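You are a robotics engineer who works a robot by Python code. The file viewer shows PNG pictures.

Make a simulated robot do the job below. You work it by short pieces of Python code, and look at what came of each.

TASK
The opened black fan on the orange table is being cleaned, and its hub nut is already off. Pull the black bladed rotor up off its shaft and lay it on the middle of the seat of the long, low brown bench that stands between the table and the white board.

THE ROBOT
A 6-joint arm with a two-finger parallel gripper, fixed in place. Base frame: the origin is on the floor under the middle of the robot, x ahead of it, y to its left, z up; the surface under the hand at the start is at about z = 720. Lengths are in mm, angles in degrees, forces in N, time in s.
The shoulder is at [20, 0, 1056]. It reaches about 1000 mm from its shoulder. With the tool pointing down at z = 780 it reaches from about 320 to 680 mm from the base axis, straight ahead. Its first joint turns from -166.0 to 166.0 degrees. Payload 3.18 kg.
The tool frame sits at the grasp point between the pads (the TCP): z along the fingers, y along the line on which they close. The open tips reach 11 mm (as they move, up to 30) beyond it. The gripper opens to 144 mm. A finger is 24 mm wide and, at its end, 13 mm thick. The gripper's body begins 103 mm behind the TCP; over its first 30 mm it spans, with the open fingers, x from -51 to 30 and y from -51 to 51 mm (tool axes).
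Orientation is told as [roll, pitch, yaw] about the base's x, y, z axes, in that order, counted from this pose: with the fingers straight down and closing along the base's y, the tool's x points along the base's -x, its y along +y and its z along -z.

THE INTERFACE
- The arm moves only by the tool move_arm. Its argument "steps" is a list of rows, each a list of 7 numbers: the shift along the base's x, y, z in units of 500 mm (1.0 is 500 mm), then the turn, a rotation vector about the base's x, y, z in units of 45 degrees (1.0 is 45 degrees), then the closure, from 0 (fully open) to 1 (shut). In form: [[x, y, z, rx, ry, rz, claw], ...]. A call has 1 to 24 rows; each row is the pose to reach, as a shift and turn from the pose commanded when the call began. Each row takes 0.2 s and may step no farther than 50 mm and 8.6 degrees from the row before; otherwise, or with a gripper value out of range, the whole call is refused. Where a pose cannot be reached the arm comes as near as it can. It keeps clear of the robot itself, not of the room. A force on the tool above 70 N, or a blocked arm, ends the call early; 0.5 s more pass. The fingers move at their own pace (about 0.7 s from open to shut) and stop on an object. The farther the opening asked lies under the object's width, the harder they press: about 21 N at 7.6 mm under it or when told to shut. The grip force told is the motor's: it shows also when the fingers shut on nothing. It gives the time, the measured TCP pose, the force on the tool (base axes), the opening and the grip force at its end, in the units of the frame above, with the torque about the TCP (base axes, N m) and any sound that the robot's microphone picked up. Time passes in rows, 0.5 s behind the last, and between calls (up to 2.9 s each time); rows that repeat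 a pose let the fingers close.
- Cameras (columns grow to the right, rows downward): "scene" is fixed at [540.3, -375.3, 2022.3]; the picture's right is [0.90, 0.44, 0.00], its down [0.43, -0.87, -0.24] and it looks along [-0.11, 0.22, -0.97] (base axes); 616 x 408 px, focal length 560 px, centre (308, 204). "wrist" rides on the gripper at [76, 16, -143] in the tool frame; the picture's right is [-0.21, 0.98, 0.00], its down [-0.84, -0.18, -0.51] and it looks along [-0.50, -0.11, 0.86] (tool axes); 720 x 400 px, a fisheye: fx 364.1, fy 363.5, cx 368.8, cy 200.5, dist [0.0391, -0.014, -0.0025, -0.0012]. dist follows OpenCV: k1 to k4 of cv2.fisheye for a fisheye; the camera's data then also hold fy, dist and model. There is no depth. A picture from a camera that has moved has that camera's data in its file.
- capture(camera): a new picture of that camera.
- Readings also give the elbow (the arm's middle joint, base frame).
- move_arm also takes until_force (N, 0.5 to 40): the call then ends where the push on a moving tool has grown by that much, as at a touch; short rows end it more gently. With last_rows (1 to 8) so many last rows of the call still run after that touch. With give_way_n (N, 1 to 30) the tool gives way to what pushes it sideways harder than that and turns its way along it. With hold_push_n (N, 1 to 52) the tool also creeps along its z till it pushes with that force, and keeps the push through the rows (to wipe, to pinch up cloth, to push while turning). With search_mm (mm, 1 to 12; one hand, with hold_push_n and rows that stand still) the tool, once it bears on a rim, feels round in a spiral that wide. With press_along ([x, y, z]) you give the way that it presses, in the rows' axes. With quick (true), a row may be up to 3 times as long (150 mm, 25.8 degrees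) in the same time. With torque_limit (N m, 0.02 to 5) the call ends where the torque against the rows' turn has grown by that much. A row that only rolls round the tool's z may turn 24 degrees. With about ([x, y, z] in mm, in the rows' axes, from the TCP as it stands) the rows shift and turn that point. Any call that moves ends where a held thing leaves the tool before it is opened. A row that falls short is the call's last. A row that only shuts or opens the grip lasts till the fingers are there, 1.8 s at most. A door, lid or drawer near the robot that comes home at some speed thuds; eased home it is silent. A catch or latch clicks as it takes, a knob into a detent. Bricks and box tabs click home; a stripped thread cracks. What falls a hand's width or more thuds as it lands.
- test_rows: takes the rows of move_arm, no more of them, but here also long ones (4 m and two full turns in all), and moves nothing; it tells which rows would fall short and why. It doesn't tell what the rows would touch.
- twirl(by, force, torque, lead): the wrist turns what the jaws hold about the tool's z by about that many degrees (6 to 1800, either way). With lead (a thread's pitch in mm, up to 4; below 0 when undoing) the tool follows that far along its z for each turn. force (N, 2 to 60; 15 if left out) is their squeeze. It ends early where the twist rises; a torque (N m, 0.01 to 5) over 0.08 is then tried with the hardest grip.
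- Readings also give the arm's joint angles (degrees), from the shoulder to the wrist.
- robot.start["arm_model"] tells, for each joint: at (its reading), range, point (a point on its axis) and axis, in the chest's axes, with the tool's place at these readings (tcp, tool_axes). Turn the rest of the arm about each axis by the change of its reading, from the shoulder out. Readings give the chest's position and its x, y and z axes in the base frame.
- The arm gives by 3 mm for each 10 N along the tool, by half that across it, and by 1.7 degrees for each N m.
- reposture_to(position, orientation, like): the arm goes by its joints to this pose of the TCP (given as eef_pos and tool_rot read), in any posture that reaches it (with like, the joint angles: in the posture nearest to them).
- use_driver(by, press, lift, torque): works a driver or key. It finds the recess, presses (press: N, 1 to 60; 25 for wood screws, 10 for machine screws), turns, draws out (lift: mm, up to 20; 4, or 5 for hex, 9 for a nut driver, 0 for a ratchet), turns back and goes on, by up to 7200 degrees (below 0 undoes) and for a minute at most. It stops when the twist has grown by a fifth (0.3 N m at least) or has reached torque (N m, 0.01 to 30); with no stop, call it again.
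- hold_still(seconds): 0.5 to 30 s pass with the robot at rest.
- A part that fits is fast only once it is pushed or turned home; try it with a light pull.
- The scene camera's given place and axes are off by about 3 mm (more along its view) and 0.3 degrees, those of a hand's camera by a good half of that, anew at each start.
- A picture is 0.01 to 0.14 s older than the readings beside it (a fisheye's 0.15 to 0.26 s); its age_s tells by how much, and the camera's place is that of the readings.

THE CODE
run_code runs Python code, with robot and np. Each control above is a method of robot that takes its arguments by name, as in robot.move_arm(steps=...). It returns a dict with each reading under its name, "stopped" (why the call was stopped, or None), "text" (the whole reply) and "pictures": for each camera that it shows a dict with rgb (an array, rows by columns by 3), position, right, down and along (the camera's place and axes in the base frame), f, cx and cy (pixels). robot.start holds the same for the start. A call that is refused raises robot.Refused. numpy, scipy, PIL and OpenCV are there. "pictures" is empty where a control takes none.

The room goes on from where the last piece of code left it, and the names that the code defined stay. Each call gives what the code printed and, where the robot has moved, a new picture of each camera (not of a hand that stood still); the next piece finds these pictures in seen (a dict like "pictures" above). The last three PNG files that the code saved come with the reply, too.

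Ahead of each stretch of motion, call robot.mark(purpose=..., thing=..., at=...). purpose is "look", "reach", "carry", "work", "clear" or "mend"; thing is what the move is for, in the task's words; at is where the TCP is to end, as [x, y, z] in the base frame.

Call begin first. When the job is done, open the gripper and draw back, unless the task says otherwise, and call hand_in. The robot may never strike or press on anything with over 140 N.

Request:
begin()

```text
The code runs in /workdir/runs/start0.
clock: 0.0
eef_pos: [286.7, -215.7, 991.0]
tool_rot: [0.0, -0.1, 0.1]
force: [0.3, 0.1, 0.0]
torque: [-0.01, 0.01, -0.03]
gripper_width: 143.4
grasp_force: 0.1
joint angles: [38.9, 3.5, 0.0, 127.0, 0.0, 49.5, -38.9]
elbow: [66.6, -41.2, 1446.7]
chest position: [-0.0, 0.2, 1056.9]
chest axes: [[1.0, 0.0, 0.0], [0.0, 1.0, 0.0], [0.0, 0.0, 1.0]]
at 0 s; pictures: scene, wrist
```

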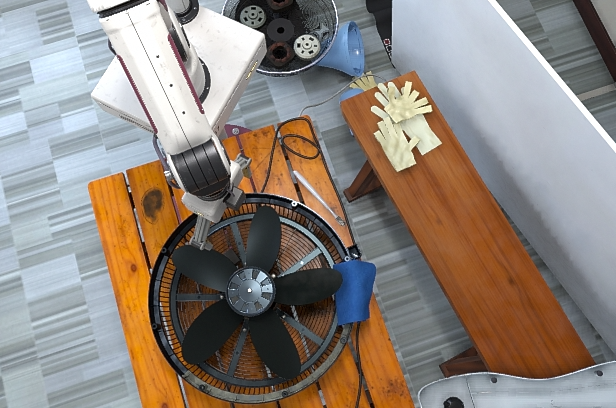

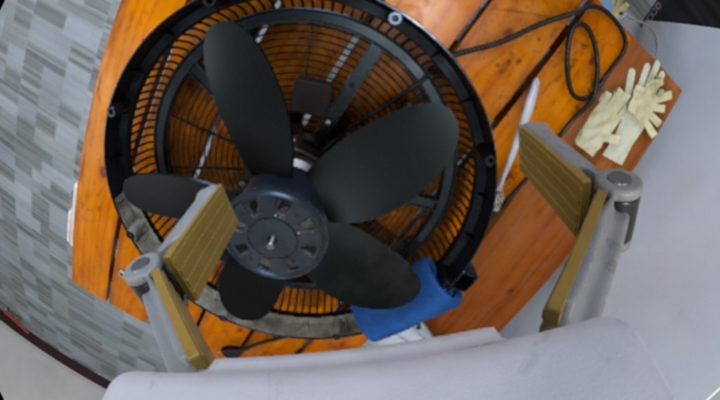

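```python
from PIL import Image
import cv2
s=robot.start
print({k:(v if k!='pictures' else None) for k,v in s.items()})
for c,p in s['pictures'].items():
    print(c,{k:v for k,v in p.items() if k!='rgb'})
    im=Image.fromarray(p['rgb']); im.resize((im.width*2,im.height*2),Image.LANCZOS).save(c+'0.png')
```

```text
{'stopped': None, 'text': 'clock: 0.0\neef_pos: [286.7, -215.7, 991.0]\ntool_rot: [0.0, -0.1, 0.1]\nforce: [0.3, 0.1, 0.0]\ntorque: [-0.01, 0.01, -0.03]\ngripper_width: 143.4\ngrasp_force: 0.1\njoint angles: [38.9, 3.5, 0.0, 127.0, 0.0, 49.5, -38.9]\nelbow: [66.6, -41.2, 1446.7]\nchest position: [-0.0, 0.2, 1056.9]\nchest axes: [[1.0, 0.0, 0.0], [0.0, 1.0, 0.0], [0.0, 0.0, 1.0]]', 'clock': 0.0, 'eef_pos': [286.7, -215.7, 991.0], 'tool_rot': [0.0, -0.1, 0.1], 'force': [0.3, 0.1, 0.0], 'torque': [-0.01, 0.01, -0.03], 'gripper_width': 143.4, 'grasp_force': 0.1, 'joint angles': [38.9, 3.5, 0.0, 127.0, 0.0, 49.5, -38.9], 'elbow': [66.6, -41.2, 1446.7], 'chest position': [-0.0, 0.2, 1056.9], 'chest axes': [[1.0, 0.0, 0.0], [0.0, 1.0, 0.0], [0.0, 0.0, 1.0]], 'pictures': None, 'arm_model': {'at': [38.94, 3.47, 0.0, 126.97, -0.02, 49.54, -38.9], 'range': [[-164.0, 164.0], [-84.0, 118.0], [0.0, 0.0], [2.0, 147.0], [-164.0, 164.0], [-115.0, 55.0], [-172.0, 172.0]], 'point': [[20.0, 0.0, -168.4], [20.0, 0.0, 0.0], [25.6, -4.5, 117.8], [68.3, -39.0, 390.4], [151.3, -106.1, 349.7], [286.8, -215.6, 201.3], [286.8, -215.6, 131.3]], 'axis': [[0.0, 0.0, -1.0], [0.6285, 0.7778, 0.0], [0.0, 0.0, 0.0], [0.6285, 0.7778, 0.0], [0.592, -0.4783, -0.6486], [0.6283, 0.778, -0.0003], [0.0001, -0.0004, -1.0]], 'slides': [False, False, False, False, False, False, False], 'tcp': [286.8, -215.7, -64.7], 'tool_axes': [[-1.0, 0.0004, -0.0001], [0.0004, 1.0, -0.0004], [0.0001, -0.0004, -1.0]]}}
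scene {'position': array([ 540.3, -375.3, 2022.3]), 'right': array([0.8967, 0.4426, 0.    ]), 'down': array([ 0.4293, -0.8696, -0.244 ]), 'along': array([-0.108 ,  0.2188, -0.9698]), 'f': 560.5, 'cx': 308.0, 'cy': 204.0, 'age_s': 0.089}
wrist {'position': array([ 209.7, -199.6, 1132.6]), 'right': array([ 2.109e-01,  9.775e-01, -3.000e-04]), 'down': array([ 0.8418, -0.1815,  0.5084]), 'along': array([ 0.4969, -0.1075, -0.8611]), 'f': 364.1, 'cx': 368.8, 'cy': 200.5, 'fy': 363.5, 'dist': array([ 0.0391, -0.014 , -0.0025, -0.0012]), 'model': 'fisheye', 'age_s': 0.208}
at 0 s; pictures: scene0.png, wrist0.png
```

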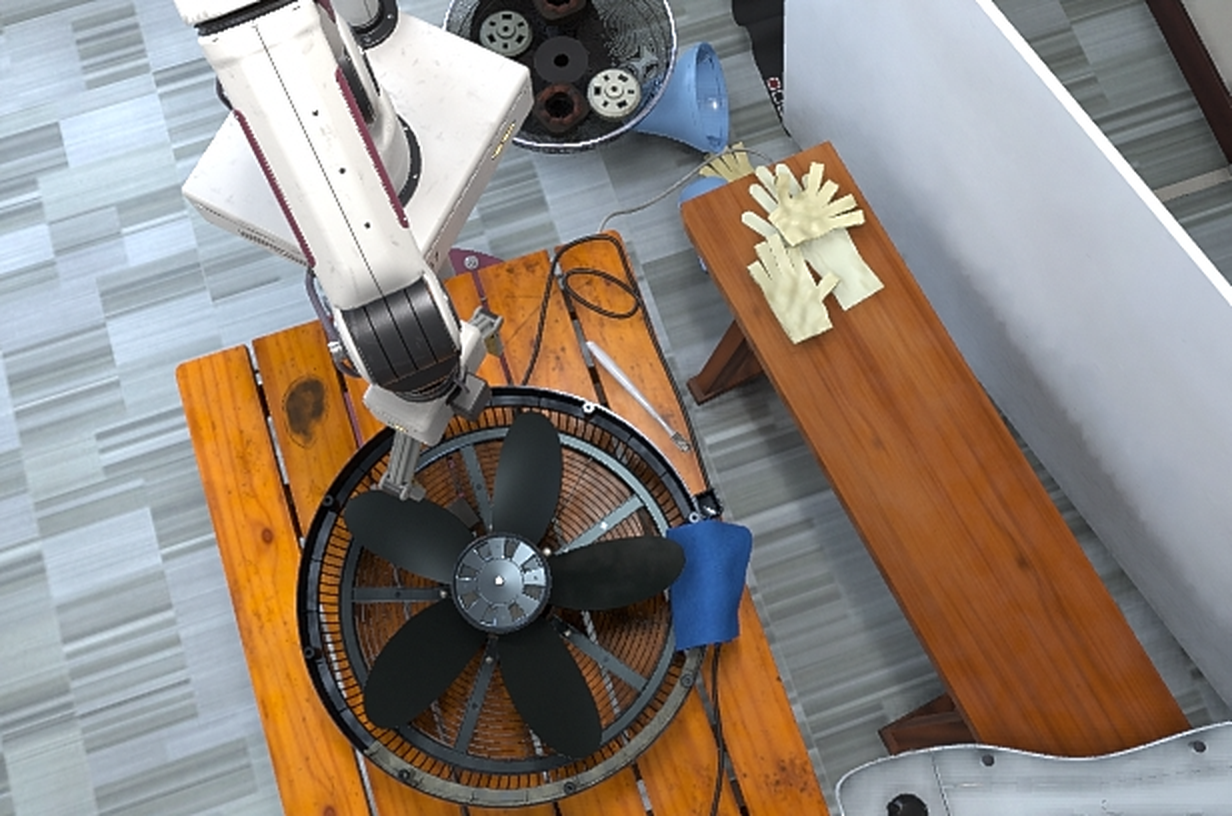

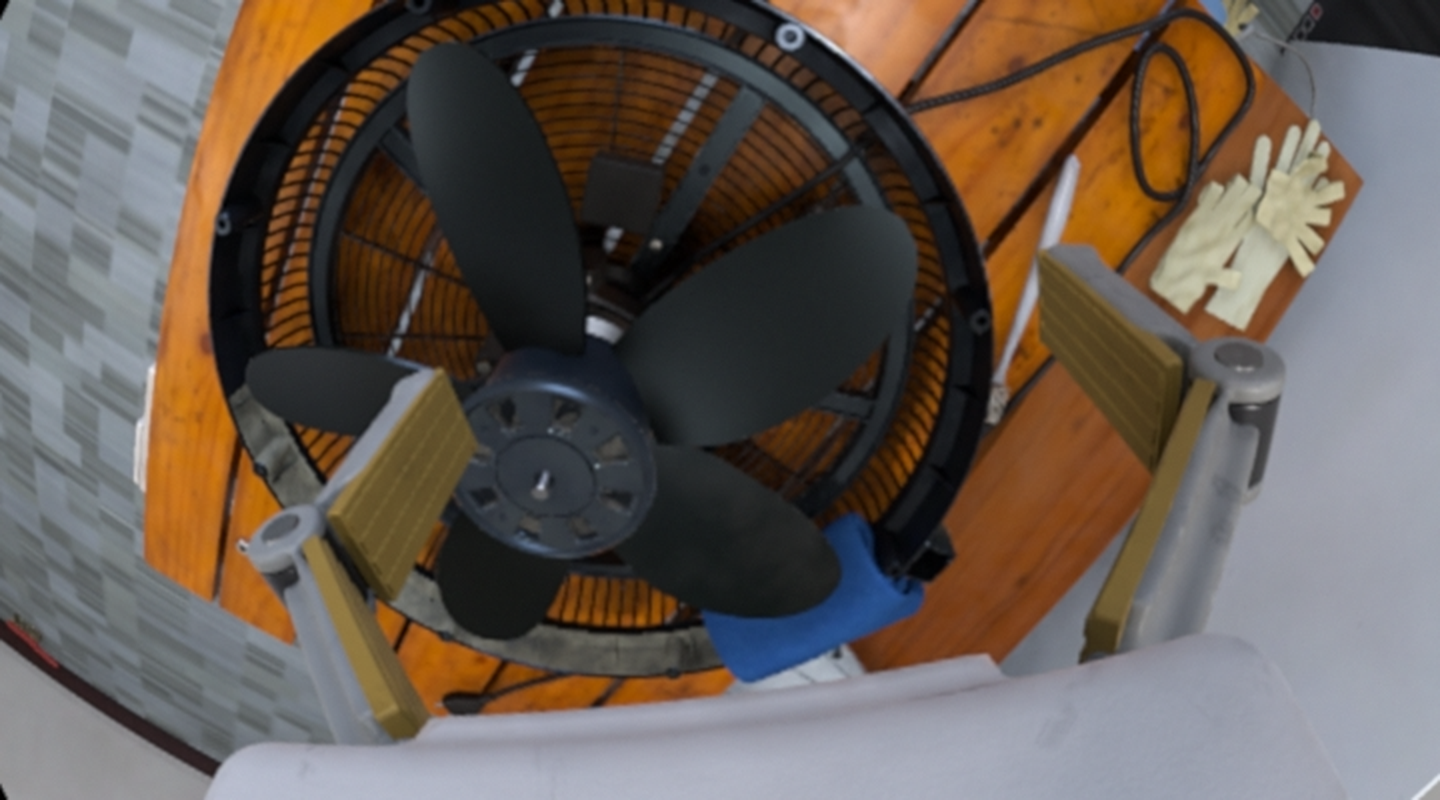

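```python
def ray(p,u,v):
    if p.get('model')=='fisheye':
        K=np.array([[p['f'],0,p['cx']],[0,p['fy'],p['cy']],[0,0,1.]])
        x=(u-p['cx'])/p['f']; y=(v-p['cy'])/p['fy']; td=np.hypot(x,y); t=td; k=p['dist']
        for _ in range(30): t=td/(1+k[0]*t**2+k[1]*t**4+k[2]*t**6+k[3]*t**8)
        d=np.array([x/td*np.sin(t),y/td*np.sin(t),np.cos(t)])
    else:
        d=np.array([(u-p['cx'])/p['f'],(v-p['cy'])/p['f'],1.])
    w=d[0]*np.array(p['right'])+d[1]*np.array(p['down'])+d[2]*np.array(p['along'])
    return np.array(p['position'],float),w/np.linalg.norm(w)
def proj(p,X):
    d=np.array(X,float)-p['position']; c=np.array([d@p['right'],d@p['down'],d@p['along']])
    if p.get('model')=='fisheye':
        r=np.hypot(c[0],c[1]); t=np.arctan2(r,c[2]); k=p['dist']
        td=t*(1+k[0]*t**2+k[1]*t**4+k[2]*t**6+k[3]*t**8)
        return np.array([p['cx']+p['f']*td*c[0]/r,p['cy']+p['fy']*td*c[1]/r])
    return np.array([p['cx']+p['f']*c[0]/c[2],p['cy']+p['f']*c[1]/c[2]])
def tri(*rs):
    A=np.zeros((3,3));b=np.zeros(3)
    for o,d in rs:
        M=np.eye(3)-np.outer(d,d);A+=M;b+=M@o
    X=np.linalg.solve(A,b)
    return X.round(1),[round(float(np.linalg.norm(np.cross(X-o,d))),1) for o,d in rs]
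def onz(p,u,v,z):
    o,d=ray(p,u,v); return (o+d*(z-o[2])/d[2]).round(1)
def crop(p,box,sc,name,gamma=1.0):
    a=(255*(p['rgb']/255.)**gamma).astype(np.uint8)
    im=Image.fromarray(a).crop(box); im=im.resize((im.width*sc,im.height*sc),Image.BICUBIC); im.save(name)
S0=s['pictures']['scene'];W0=s['pictures']['wrist']
for n,a,b in [('shaft',(249.5,290.3),(270,246)),('screw',(294.5,203.7),(395,18.5)),('screw2',(347.5,258.5),(490,160)),('screw3',(165,250),(112,112)),('benchcorner',(415,71),(681,91)),('tool end',(295,171.5),(537,78.5)),('glove',(423,155),(621,165)),('glove2',(398,172),(592,156))]:
    print(n,tri(ray(S0,*a),ray(W0,*b)))
crop(S0,(160,190,360,390),6,'a.png',0.6)
crop(W0,(180,120,400,320),5,'b.png',0.6)
crop(S0,(320,50,616,408),3,'c.png')
```

```text
shaft (array([ 386.3, -330.7,  874.9]), [0.6, 0.6])
screw (array([ 289.4, -105.5,  500.3]), [74.2, 74.2])
screw2 (array([526.5, -80.5, 526.1]), [46.0, 46.0])
screw3 (array([ 220.7, -338.8,  974. ]), [0.2, 0.2])
benchcorner (array([470. , 512.8, 439.8]), [4.5, 4.5])
tool end (array([328. , -16.6, 709. ]), [2.9, 2.9])
glove (array([592. , 249.4, 527.2]), [18.1, 18.1])
glove2 (array([551.4, 167.6, 535.4]), [15.5, 15.5])
at 0 s; pictures: a.png, b.png, c.png
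```

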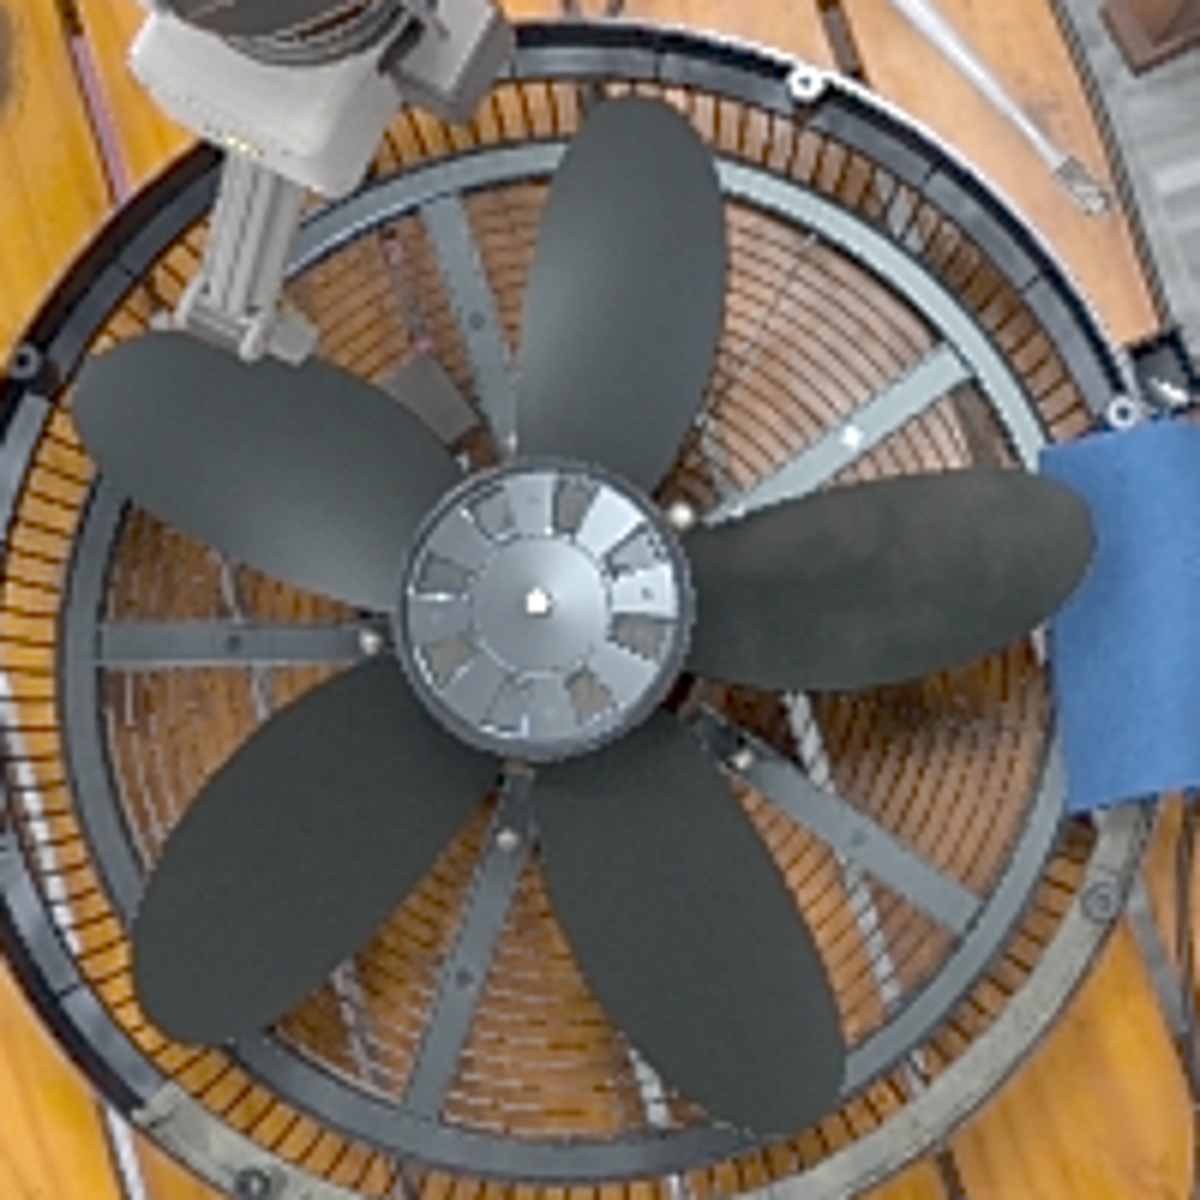

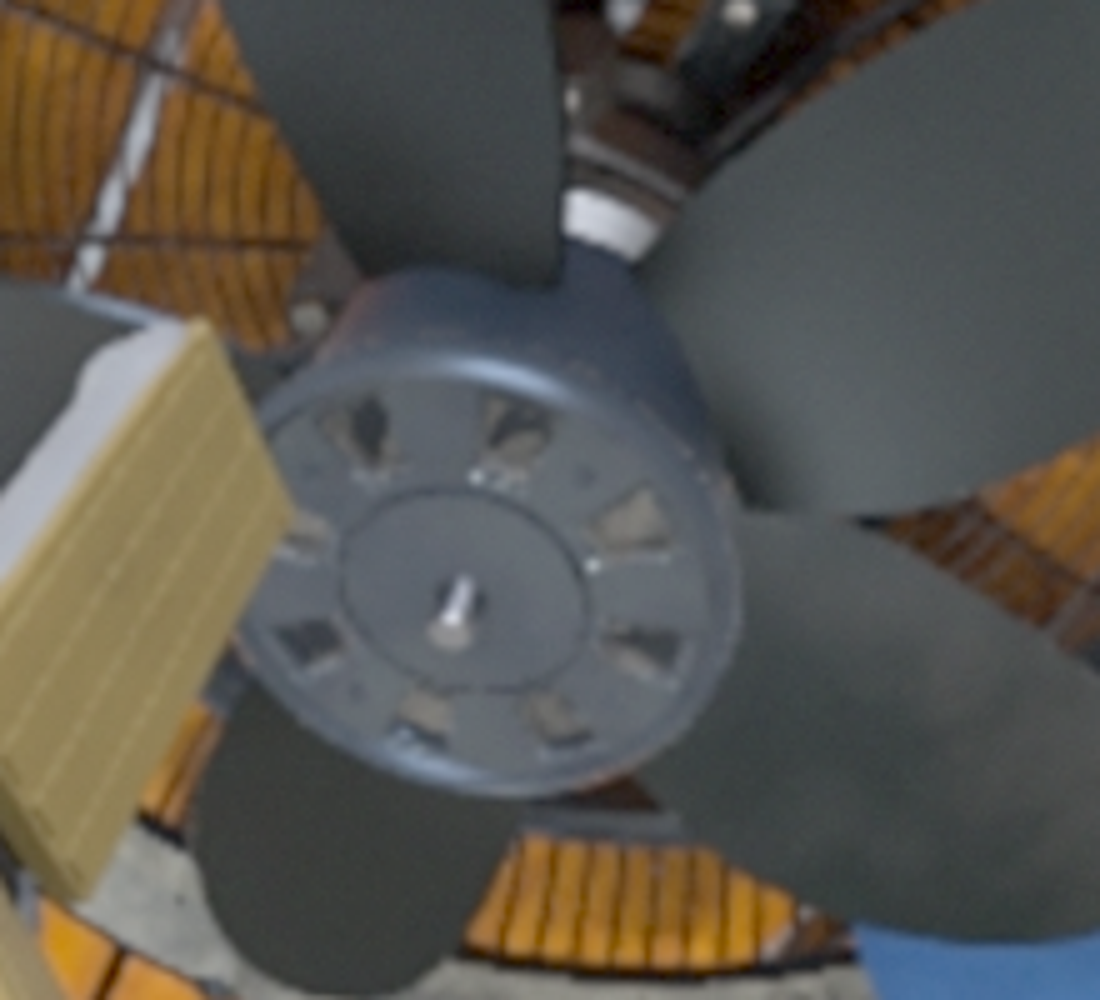

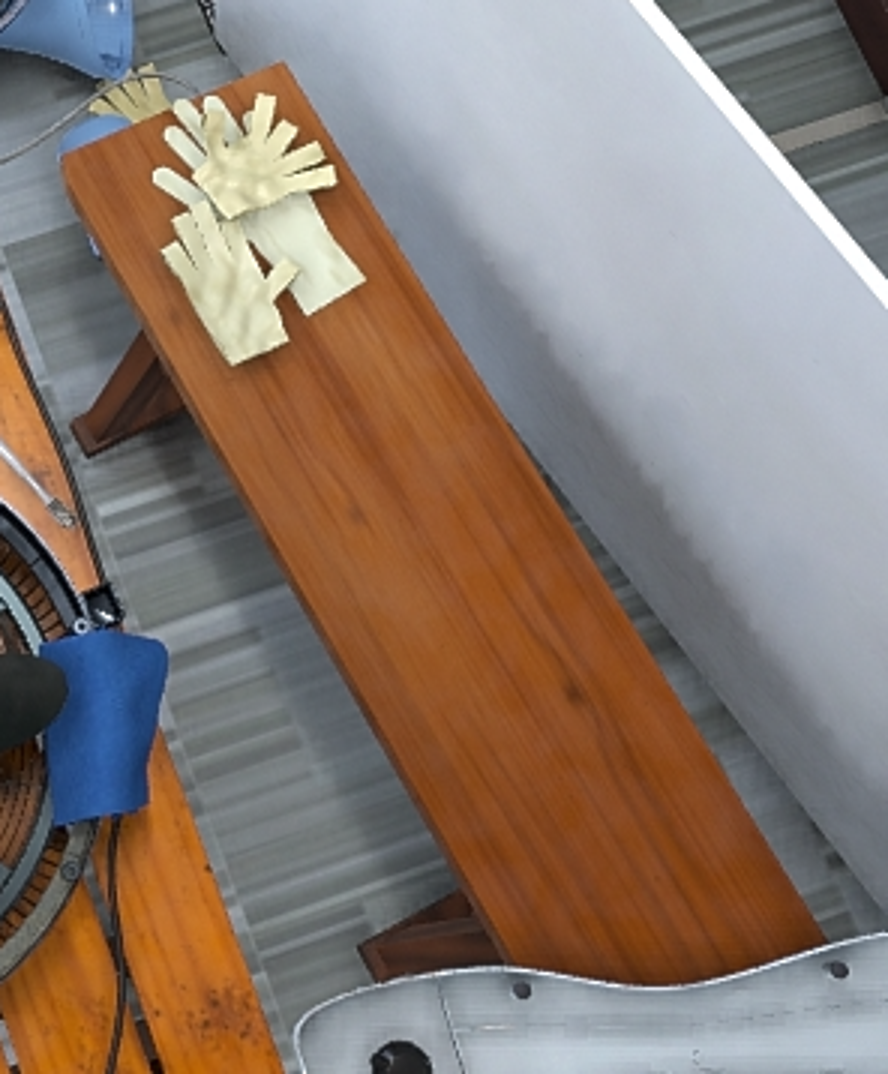

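```python
for n,a,b in [('screw',(294.5,203.7),(490,160)),('screw3',(164,250),(210,2)),('g1',(441.7,143),(621,165)),('g2',(422,155.3),(603,155)),('g3',(397.5,171.5),(576,142)),('g4',(416,163.5),(592,156))]:
    print(n,tri(ray(S0,*a),ray(W0,*b)))
def projN(p,X):
    d=X-p['position']; c=np.stack([d@p['right'],d@p['down'],d@p['along']],-1)
    if p.get('model')=='fisheye':
        r=np.hypot(c[...,0],c[...,1]); t=np.arctan2(r,c[...,2]); k=p['dist']
        td=t*(1+k[0]*t**2+k[1]*t**4+k[2]*t**6+k[3]*t**8)
        return p['cx']+p['f']*td*c[...,0]/r,p['cy']+p['fy']*td*c[...,1]/r
    return p['cx']+p['f']*c[...,0]/c[...,2],p['cy']+p['f']*c[...,1]/c[...,2]
def ortho(p,x0,x1,y0,y1,z,res=1.,grid=100,gamma=1.):
    xs=np.arange(x0,x1,res);ys=np.arange(y1,y0,-res)
    X,Y=np.meshgrid(xs,ys);u,v=projN(p,np.stack([X,Y,np.full_like(X,z)],-1))
    a=(255*(p['rgb']/255.)**gamma).astype(np.uint8)
    im=cv2.remap(a,(u-.5).astype(np.float32),(v-.5).astype(np.float32),cv2.INTER_CUBIC)
    if grid:
        for x in range(int(np.ceil(x0/grid))*grid,x1,grid):
            c=int((x-x0)/res);cv2.line(im,(c,0),(c,im.shape[0]),(0,255,0),1);cv2.putText(im,str(x),(c+2,12),0,.4,(255,255,0),1)
        for y in range(int(np.ceil(y0/grid))*grid,y1,grid):
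            r=int((y1-y)/res);cv2.line(im,(0,r),(im.shape[1],r),(0,255,0),1);cv2.putText(im,str(y),(2,r-2),0,.4,(255,255,0),1)
    return im
Image.fromarray(ortho(S0,200,1600,-600,800,450,1.3)).save('a.png')
Image.fromarray(ortho(W0,200,1600,-600,800,450,1.3)).save('b.png')
crop(W0,(540,0,720,200),5,'c.png')
```

```text
screw (array([ 377.3, -112.1,  806.1]), [1.6, 1.6])
screw3 (array([ 168.3, -334. ,  808.3]), [0.2, 0.2])
g1 (array([637.8, 328. , 445.6]), [3.0, 3.0])
g2 (array([600. , 266.4, 448.5]), [4.2, 4.2])
g3 (array([555.5, 189.2, 447.7]), [4.6, 4.6])
g4 (array([594.5, 232.8, 453.1]), [3.5, 3.5])
at 0 s; pictures: a.png, b.png, c.png
```

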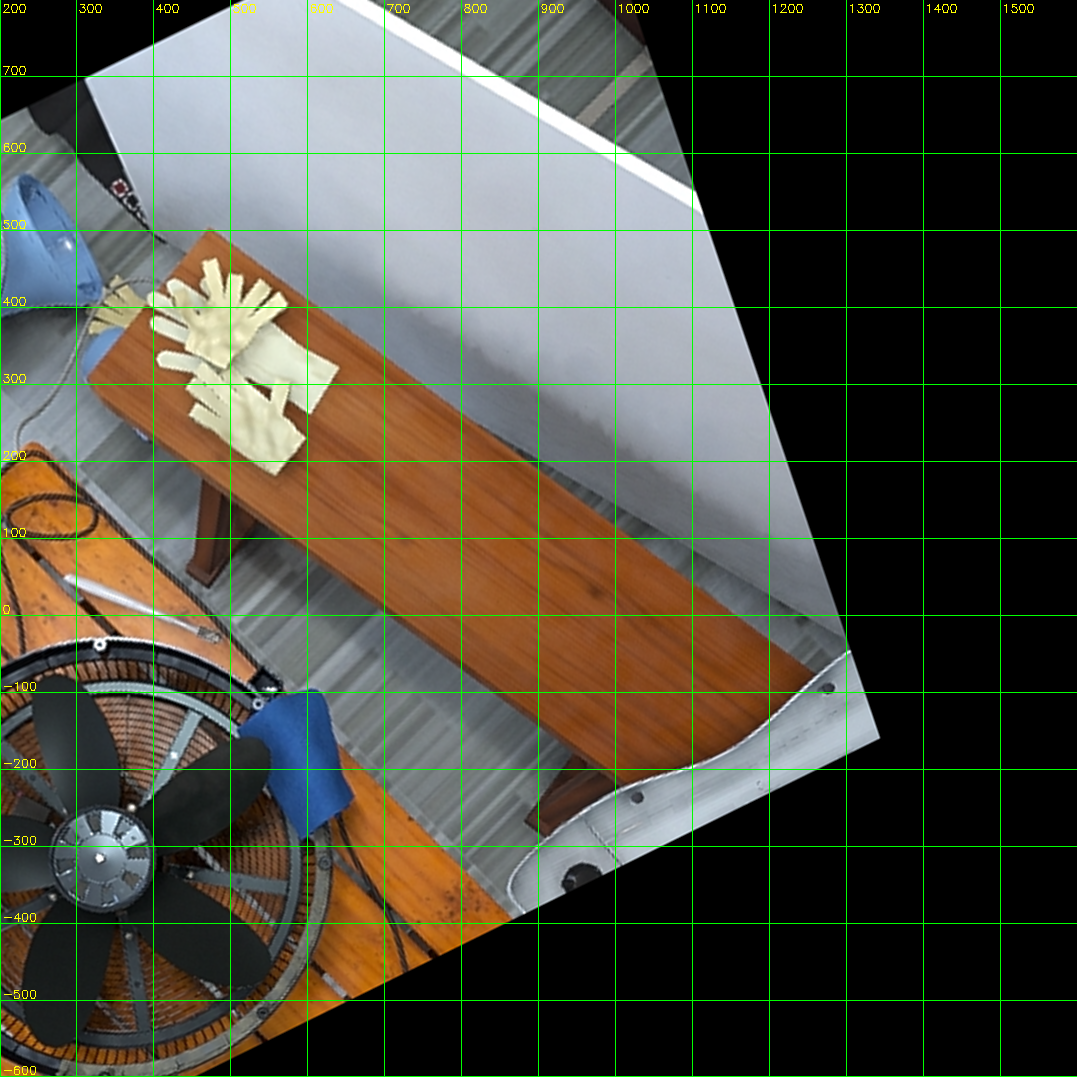

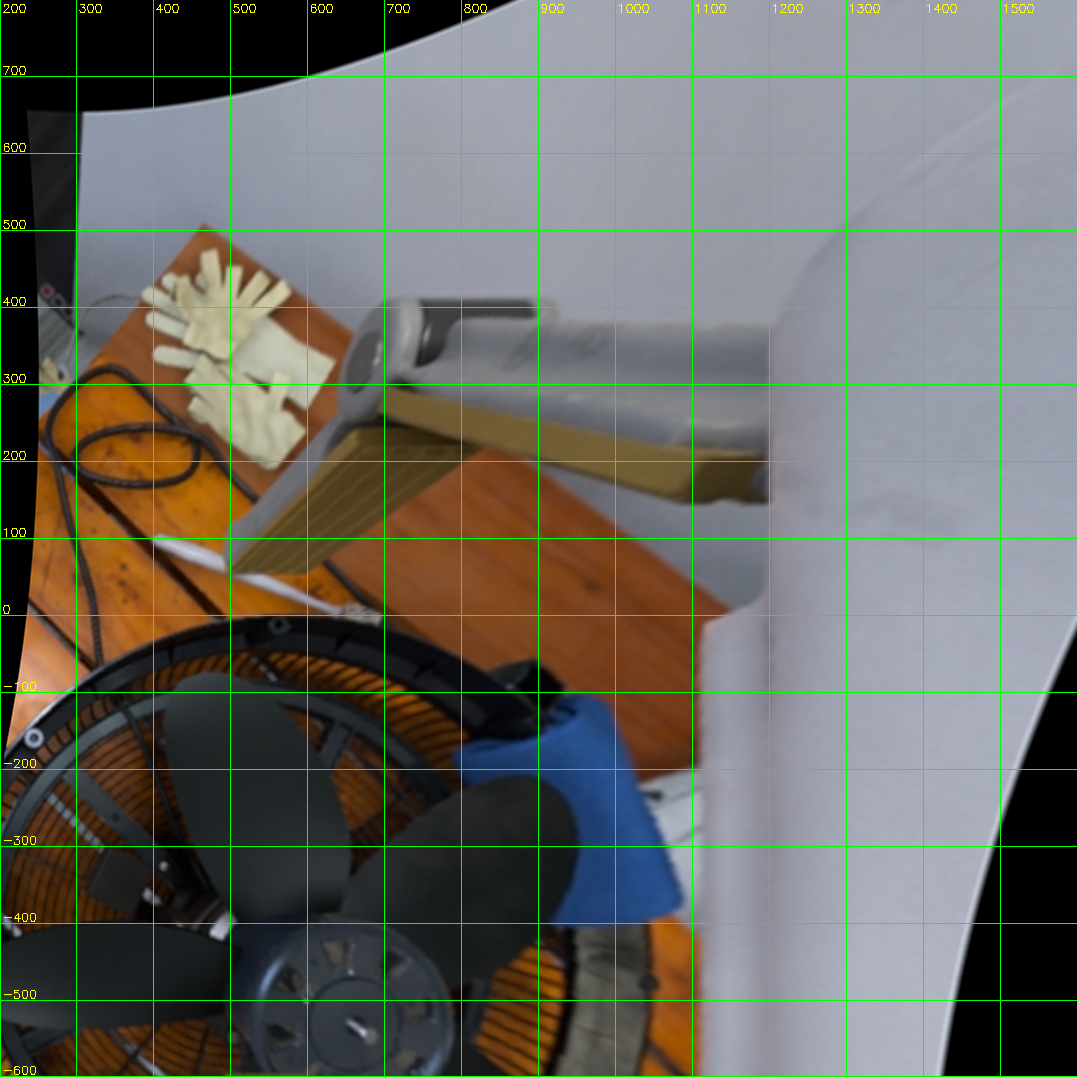

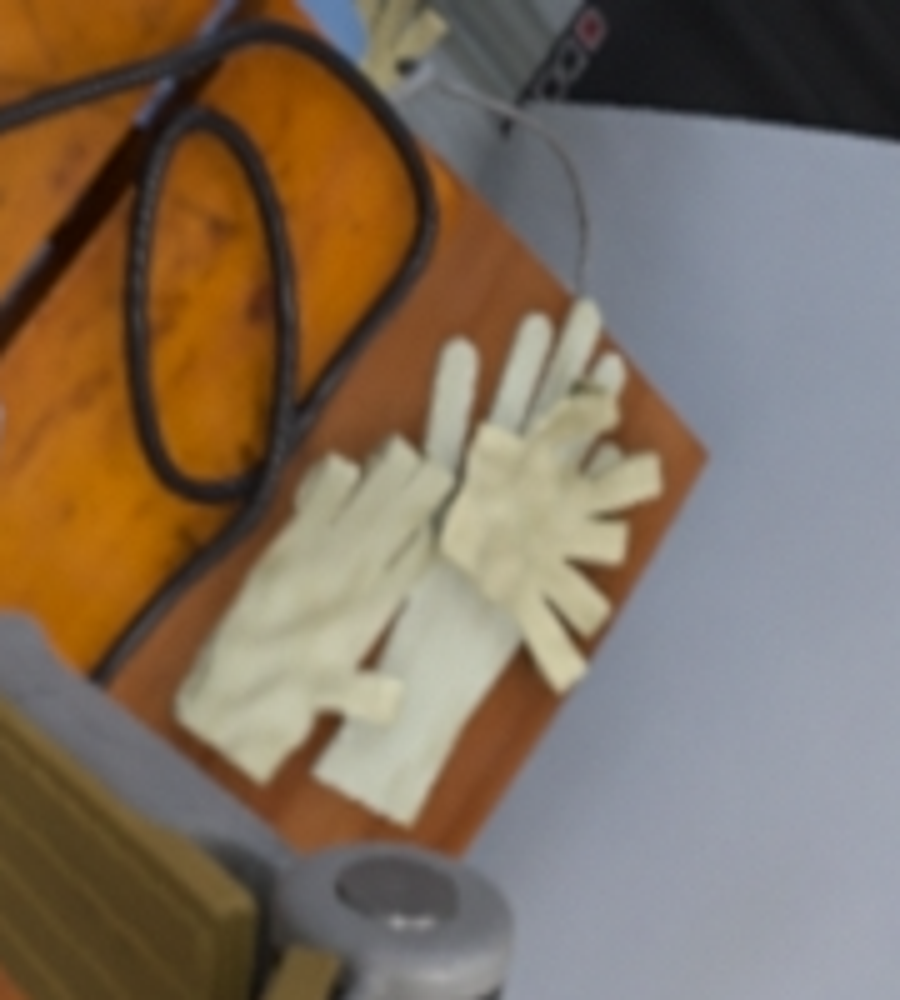

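```python
def overlay(p,box,sc,name,curves,gamma=.6):
    a=(255*(p['rgb']/255.)**gamma).astype(np.uint8)
    im=Image.fromarray(a).crop(box); im=np.array(im.resize((im.width*sc,im.height*sc),Image.BICUBIC))
    for P,col in curves:
        u,v=projN(p,np.array(P,float))
        for uu,vv in zip(u,v): cv2.circle(im,(int((uu-box[0])*sc),int((vv-box[1])*sc)),1,col,-1)
    Image.fromarray(im).save(name)
def circ(c,r,z,n=72):
    t=np.linspace(0,2*np.pi,n,endpoint=False);return np.c_[c[0]+r*np.cos(t),c[1]+r*np.sin(t),np.full(n,z)]
print('inner ring centre',tri(ray(S0,160+540/6,190+604/6),ray(W0,180+465/5,120+590/5)))
print('shaft top',tri(ray(S0,160+538/6,190+602/6),ray(W0,180+450/5,120+632/5)))
C=np.array([386.,-331.])
cs=[(circ(C,24,862),(255,0,0)),(circ(C,50,858),(0,255,0)),(circ(C,50,838),(255,255,0)),(circ(C,50,818),(0,255,255)),(circ(C,50,798),(255,0,255))]
overlay(W0,(200,140,360,300),7,'a.png',cs)
overlay(S0,(210,250,290,330),12,'b.png',cs)
Image.fromarray(ortho(S0,140,640,-580,-80,835,.5,50,.6)).save('c.png')
for n,px,z in [('footA1',(320+72/3,50+425/3),0),('footA2',(320+87/3,50+457/3),0),('footB1',(320+358/3,50+947/3),0),('footB2',(320+375/3,50+982/3),0),('c1',(320+284/3,50+61/3),445),('c2',(320+60/3,50+157/3),445),('e1',(320+826/3,50+940/3),445),('e2',(320+512/3,50+960/3),445)]:
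    print(n,onz(S0,*px,z))
# board edge
def plane(p,a,b):
    o,d1=ray(p,*a);_,d2=ray(p,*b);n=np.cross(d1,d2);n/=np.linalg.norm(n);return n,n@o
n1,k1=plane(S0,(392,0),(392,58));n2,k2=plane(W0,(655,21),(720,28))
for z in (0,450,750): print(z,np.linalg.solve(np.array([n1,n2,[0,0,1]]),[k1,k2,z]))
```

```text
inner ring centre (array([ 386. , -330.4,  863. ]), [0.6, 0.6])
shaft top (array([ 386.6, -330.7,  875.2]), [0.5, 0.5])
footA1 [414.8 183.2   0. ]
footA2 [449.1 154.3   0. ]
footB1 [ 979.6 -235.9    0. ]
footB2 [1012.3 -263.     0. ]
c1 [471.6 507.8 445. ]
c2 [310.8 309.4 445. ]
e1 [1259.3  -74.   445. ]
e2 [1011.6 -215.6  445. ]
0 [349.21569795 767.39187473   0.        ]
450 [307.77873068 700.10731831 450.        ]
750 [280.15408583 655.25094737 750.        ]
at 0 s; pictures: a.png, b.png, c.png
```

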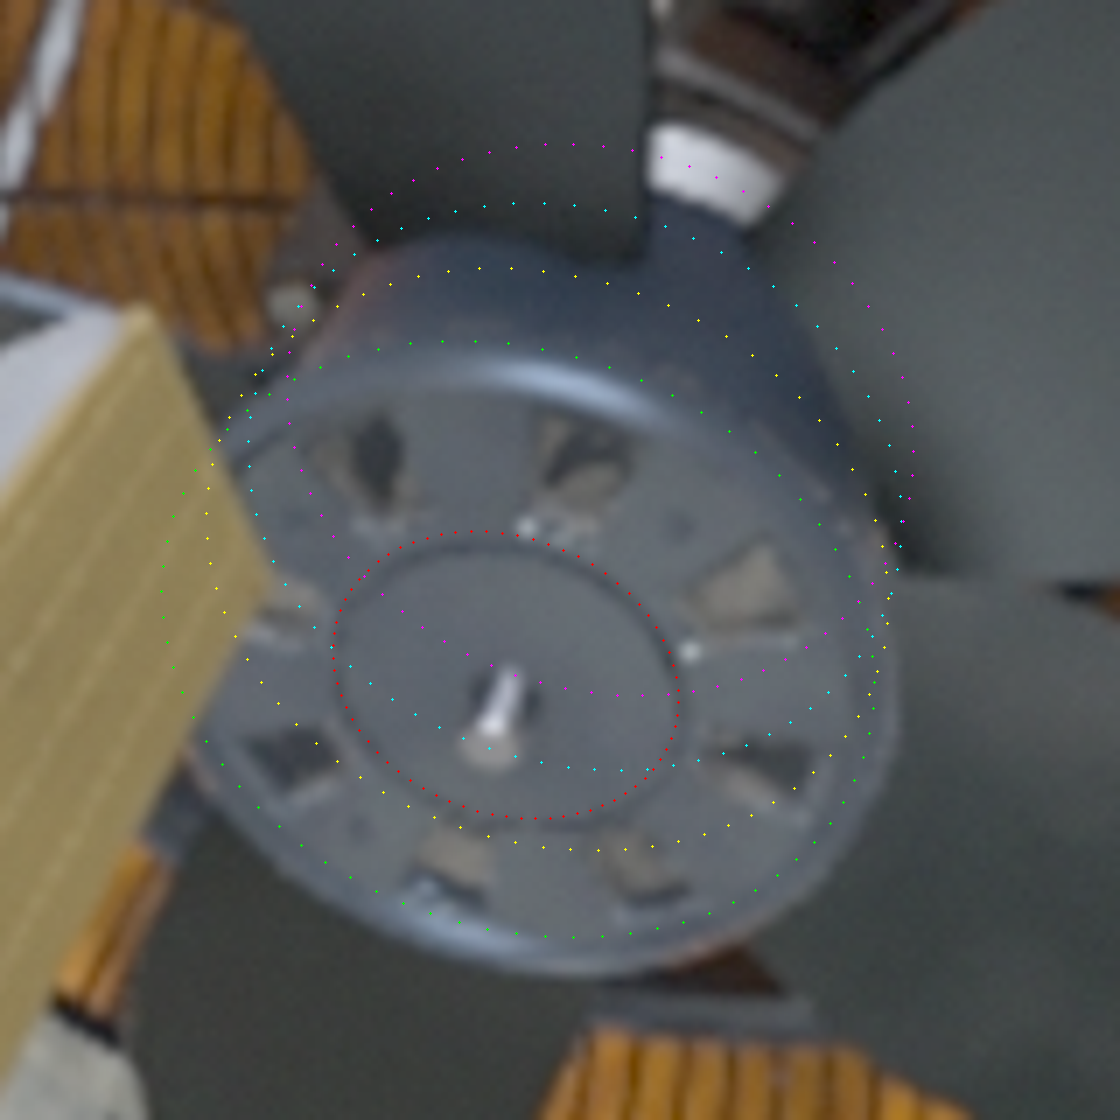

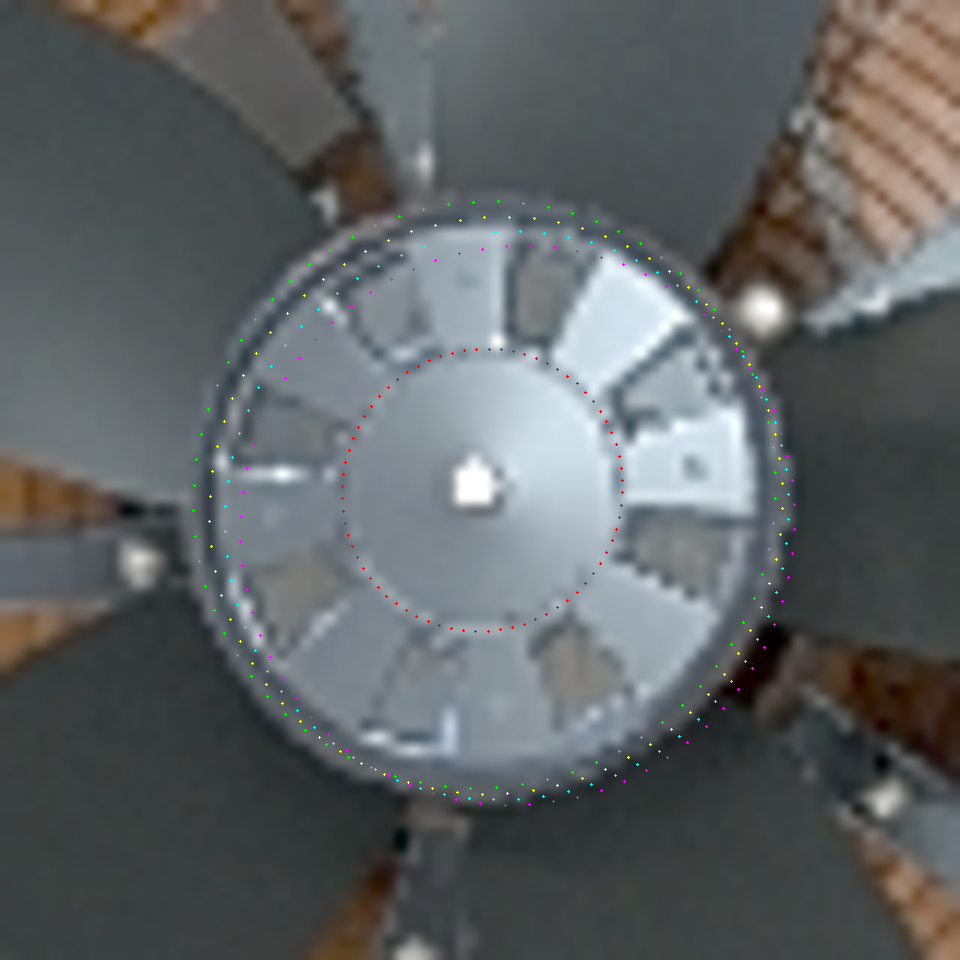

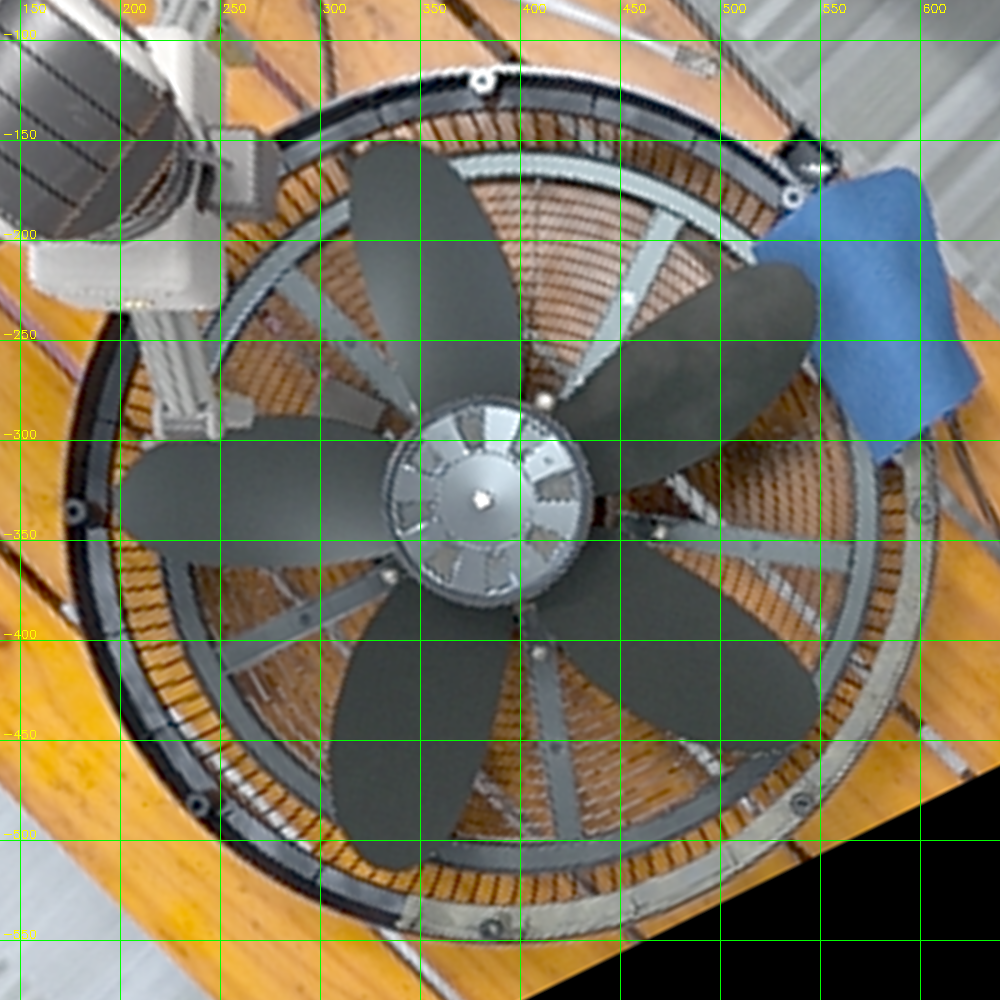

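```python
from scipy.spatial.transform import Rotation as Rot, Slerp
R0=np.diag([-1.,1,-1])
def ori(az,tilt): return Rot.from_euler('z',az,degrees=True)*Rot.from_euler('y',-tilt,degrees=True)
cur_p=np.array(s['eef_pos']);cur_R=Rot.from_euler('xyz',[0,0,0],degrees=True)
def row(p,R,g): return [*((np.array(p)-cur_p)/500),*((R*cur_R.inv()).as_rotvec(degrees=True)/45),g]
# pad corners
for nm,px,yy in [('R',(520,125),71.7),('R',(521,169),71.7),('R',(589,182),71.7),('R',(575,236),71.7),('L',(221,185),-71.7),('L',(239,222),-71.7),('L',(165,258),-71.7),('L',(196,300),-71.7)]:
    o,d=ray(W0,*px);X=o+d*((-215.7+yy)-o[1])/d[1];print(nm,(R0@(X-cur_p)).round(1))
for t in (36,38,40,42,45):
    r=robot.test_rows(steps=[row([383,-329,861],ori(-30,t),0),row([383,-329,960],ori(-30,t),0),row([740,20,850],ori(2,t),0),row([810,95,485],ori(7,t),0)])
    print(t,r['text'])
ims=[]
for z in (820,835,850):
    a=ortho(S0,190,570,-400,-130,z,.5,0,.6);b=ortho(W0,190,570,-400,-130,z,.5,0,.6)
    ims.append(((a.astype(float)+b)/2).astype(np.uint8))
for n,im in zip('abc',ims): Image.fromarray(im).resize((1140,810)).save(n+'.png')
```

```text
R [15.8 71.7  6.1]
R [-6.6 71.7  6.3]
R [ 19.1  71.7 -54.6]
R [ -5.1  71.7 -49.8]
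L [ 14.3 -71.7   8.5]
L [ -8.8 -71.7   9.8]
L [ 16.8 -71.7 -51.2]
L [ -6.6 -71.7 -49.2]
36 would fall short: row 3, 4 (row 3: joint 4 at its end (1 is at the shoulder); short by 106.0 mm and 7.0 degrees; another posture of the arm reaches the last pose)
38 would fall short: row 3, 4 (row 3: joint 4 at its end (1 is at the shoulder); short by 246.0 mm and 16.0 degrees; another posture of the arm reaches the last pose)
40 would fall short: row 3, 4 (row 3: joint 4 at its end (1 is at the shoulder); short by 281.0 mm and 17.0 degrees; another posture of the arm reaches the last pose)
42 would fall short: row 3, 4 (row 3: joint 4 at its end (1 is at the shoulder); short by 315.0 mm and 20.0 degrees; another posture of the arm reaches the last pose)
45 would fall short: row 1, 3, 4 (row 1: joint 6 at its end (1 is at the shoulder); short by 10.0 mm and 3.0 degrees; another posture of the arm reaches the last pose)
at 0 s; pictures: scene, wrist, a.png, b.png, c.png
```

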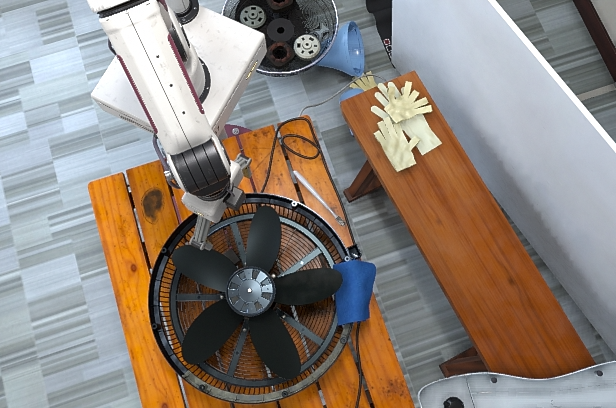

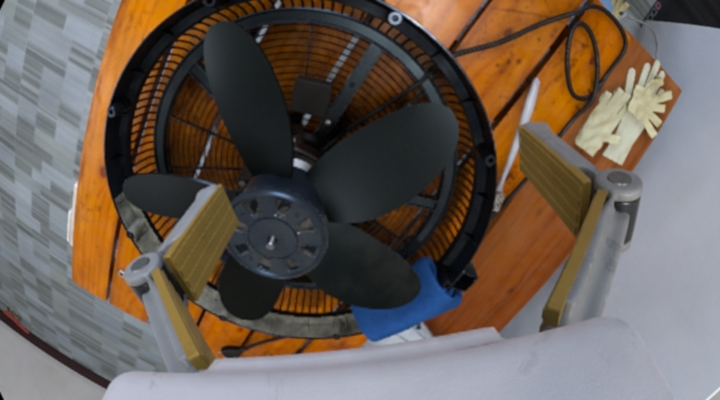

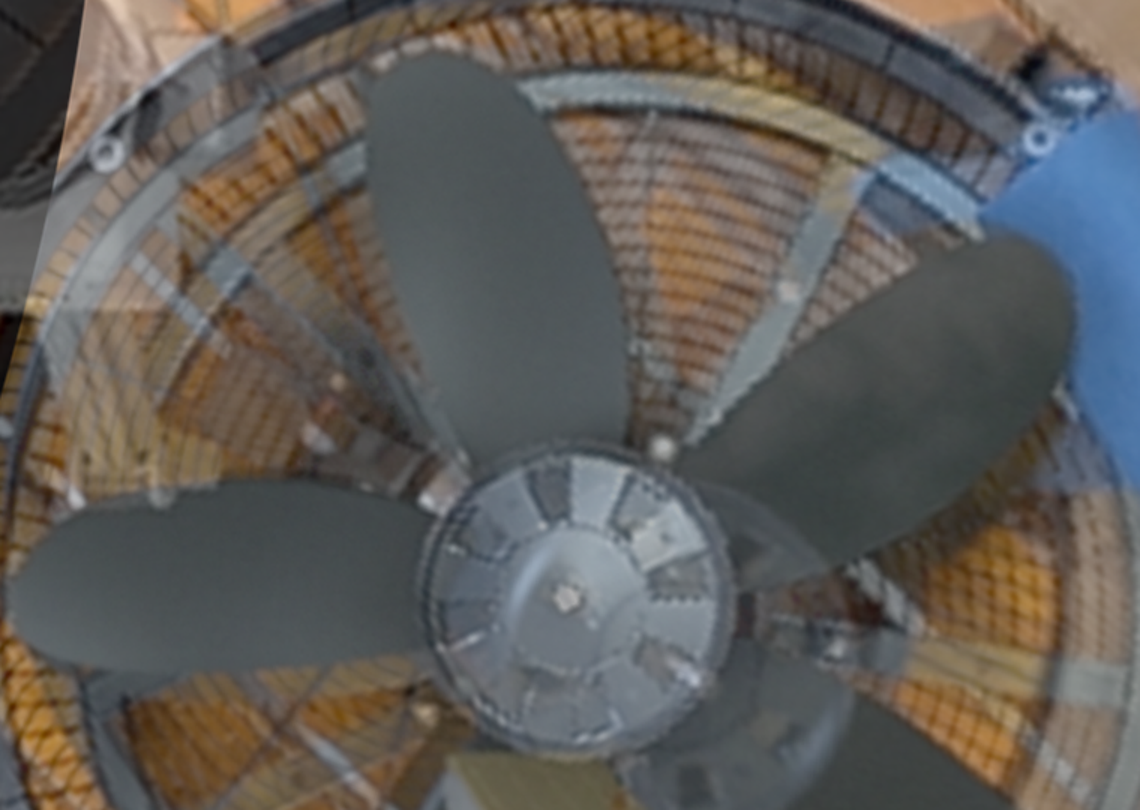

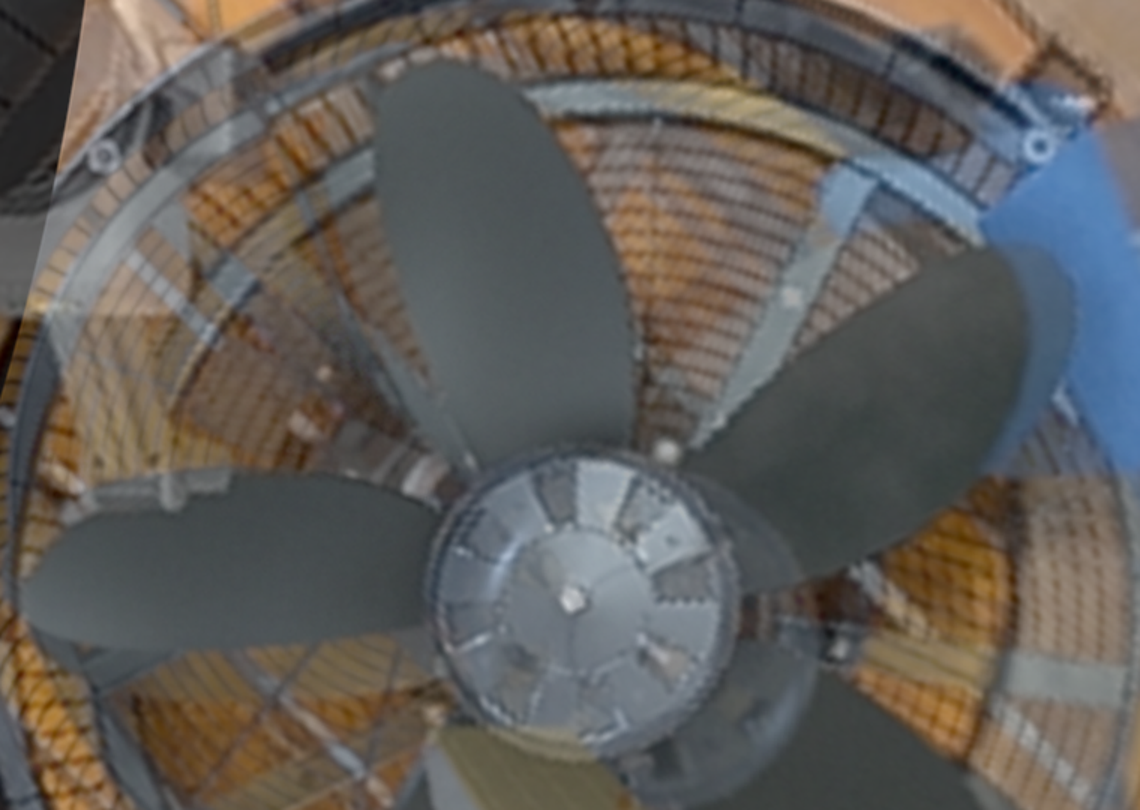

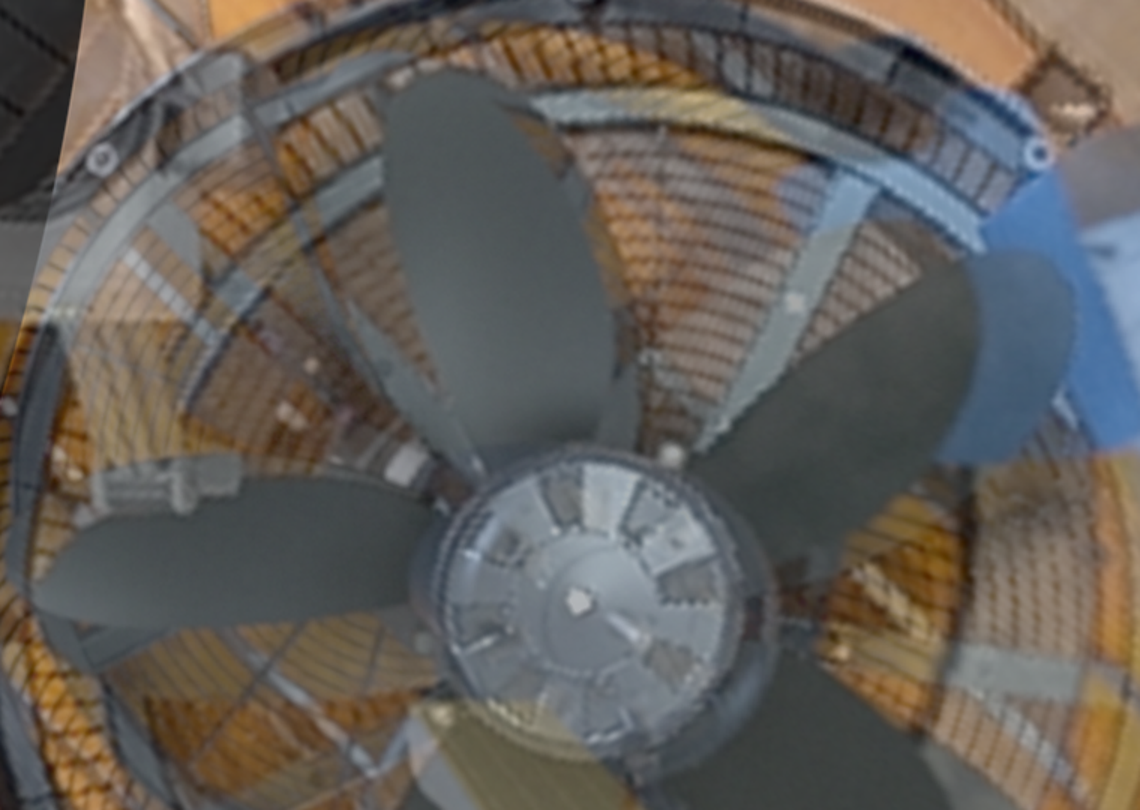

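```python
SH=np.array([20.,0.2])
def azof(p): return np.degrees(np.arctan2(p[1]-SH[1],p[0]-SH[0]))
def pose(p,tilt,roll=0): return ori(azof(p),tilt)*Rot.from_euler('z',roll,degrees=True)
def cyl(r,az,z): return np.array([SH[0]+r*np.cos(np.radians(az)),SH[1]+r*np.sin(np.radians(az)),z])
def tocyl(p): return np.array([np.hypot(p[0]-SH[0],p[1]-SH[1]),azof(p),p[2]])
print(tocyl([386,-330.5,0]),tocyl([814,96,0]),tocyl(cur_p))
for t in (38,40,42,45):
    rows=[]
    a=tocyl(cur_p);b=np.array([488,-42.1,863])
    for f in np.linspace(0,1,8)[1:]:
        p=cyl(*(a+(b-a)*f));rows.append(row(p,pose(p,t*f,-a[1]*(1-f)),0))
    a=np.array([488,-42.1,960]);b=np.array([720,2,860])
    for f in np.linspace(0,1,10):
        p=cyl(*(a+(b-a)*f));rows.append(row(p,pose(p,t),0))
    a=b;b=np.array([795,6.9,500])
    for f in np.linspace(0,1,5)[1:]:
        p=cyl(*(a+(b-a)*f));rows.append(row(p,pose(p,t),0))
    for z in (490,480,470):
        p=cyl(795,6.9,z);rows.append(row(p,pose(p,t),0))
    print(t,len(rows),robot.test_rows(steps=rows)['text'])
```

```text
[493.27324071 -42.09945037   0.        ] [799.75848855   6.87976156   0.        ] [343.13510459 -38.99099404 991.        ]
38 24 every row is in reach
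40 24 every row is in reach
42 24 every row is in reach
45 24 every row is in reach
at 0 s; pictures: scene, wrist
```

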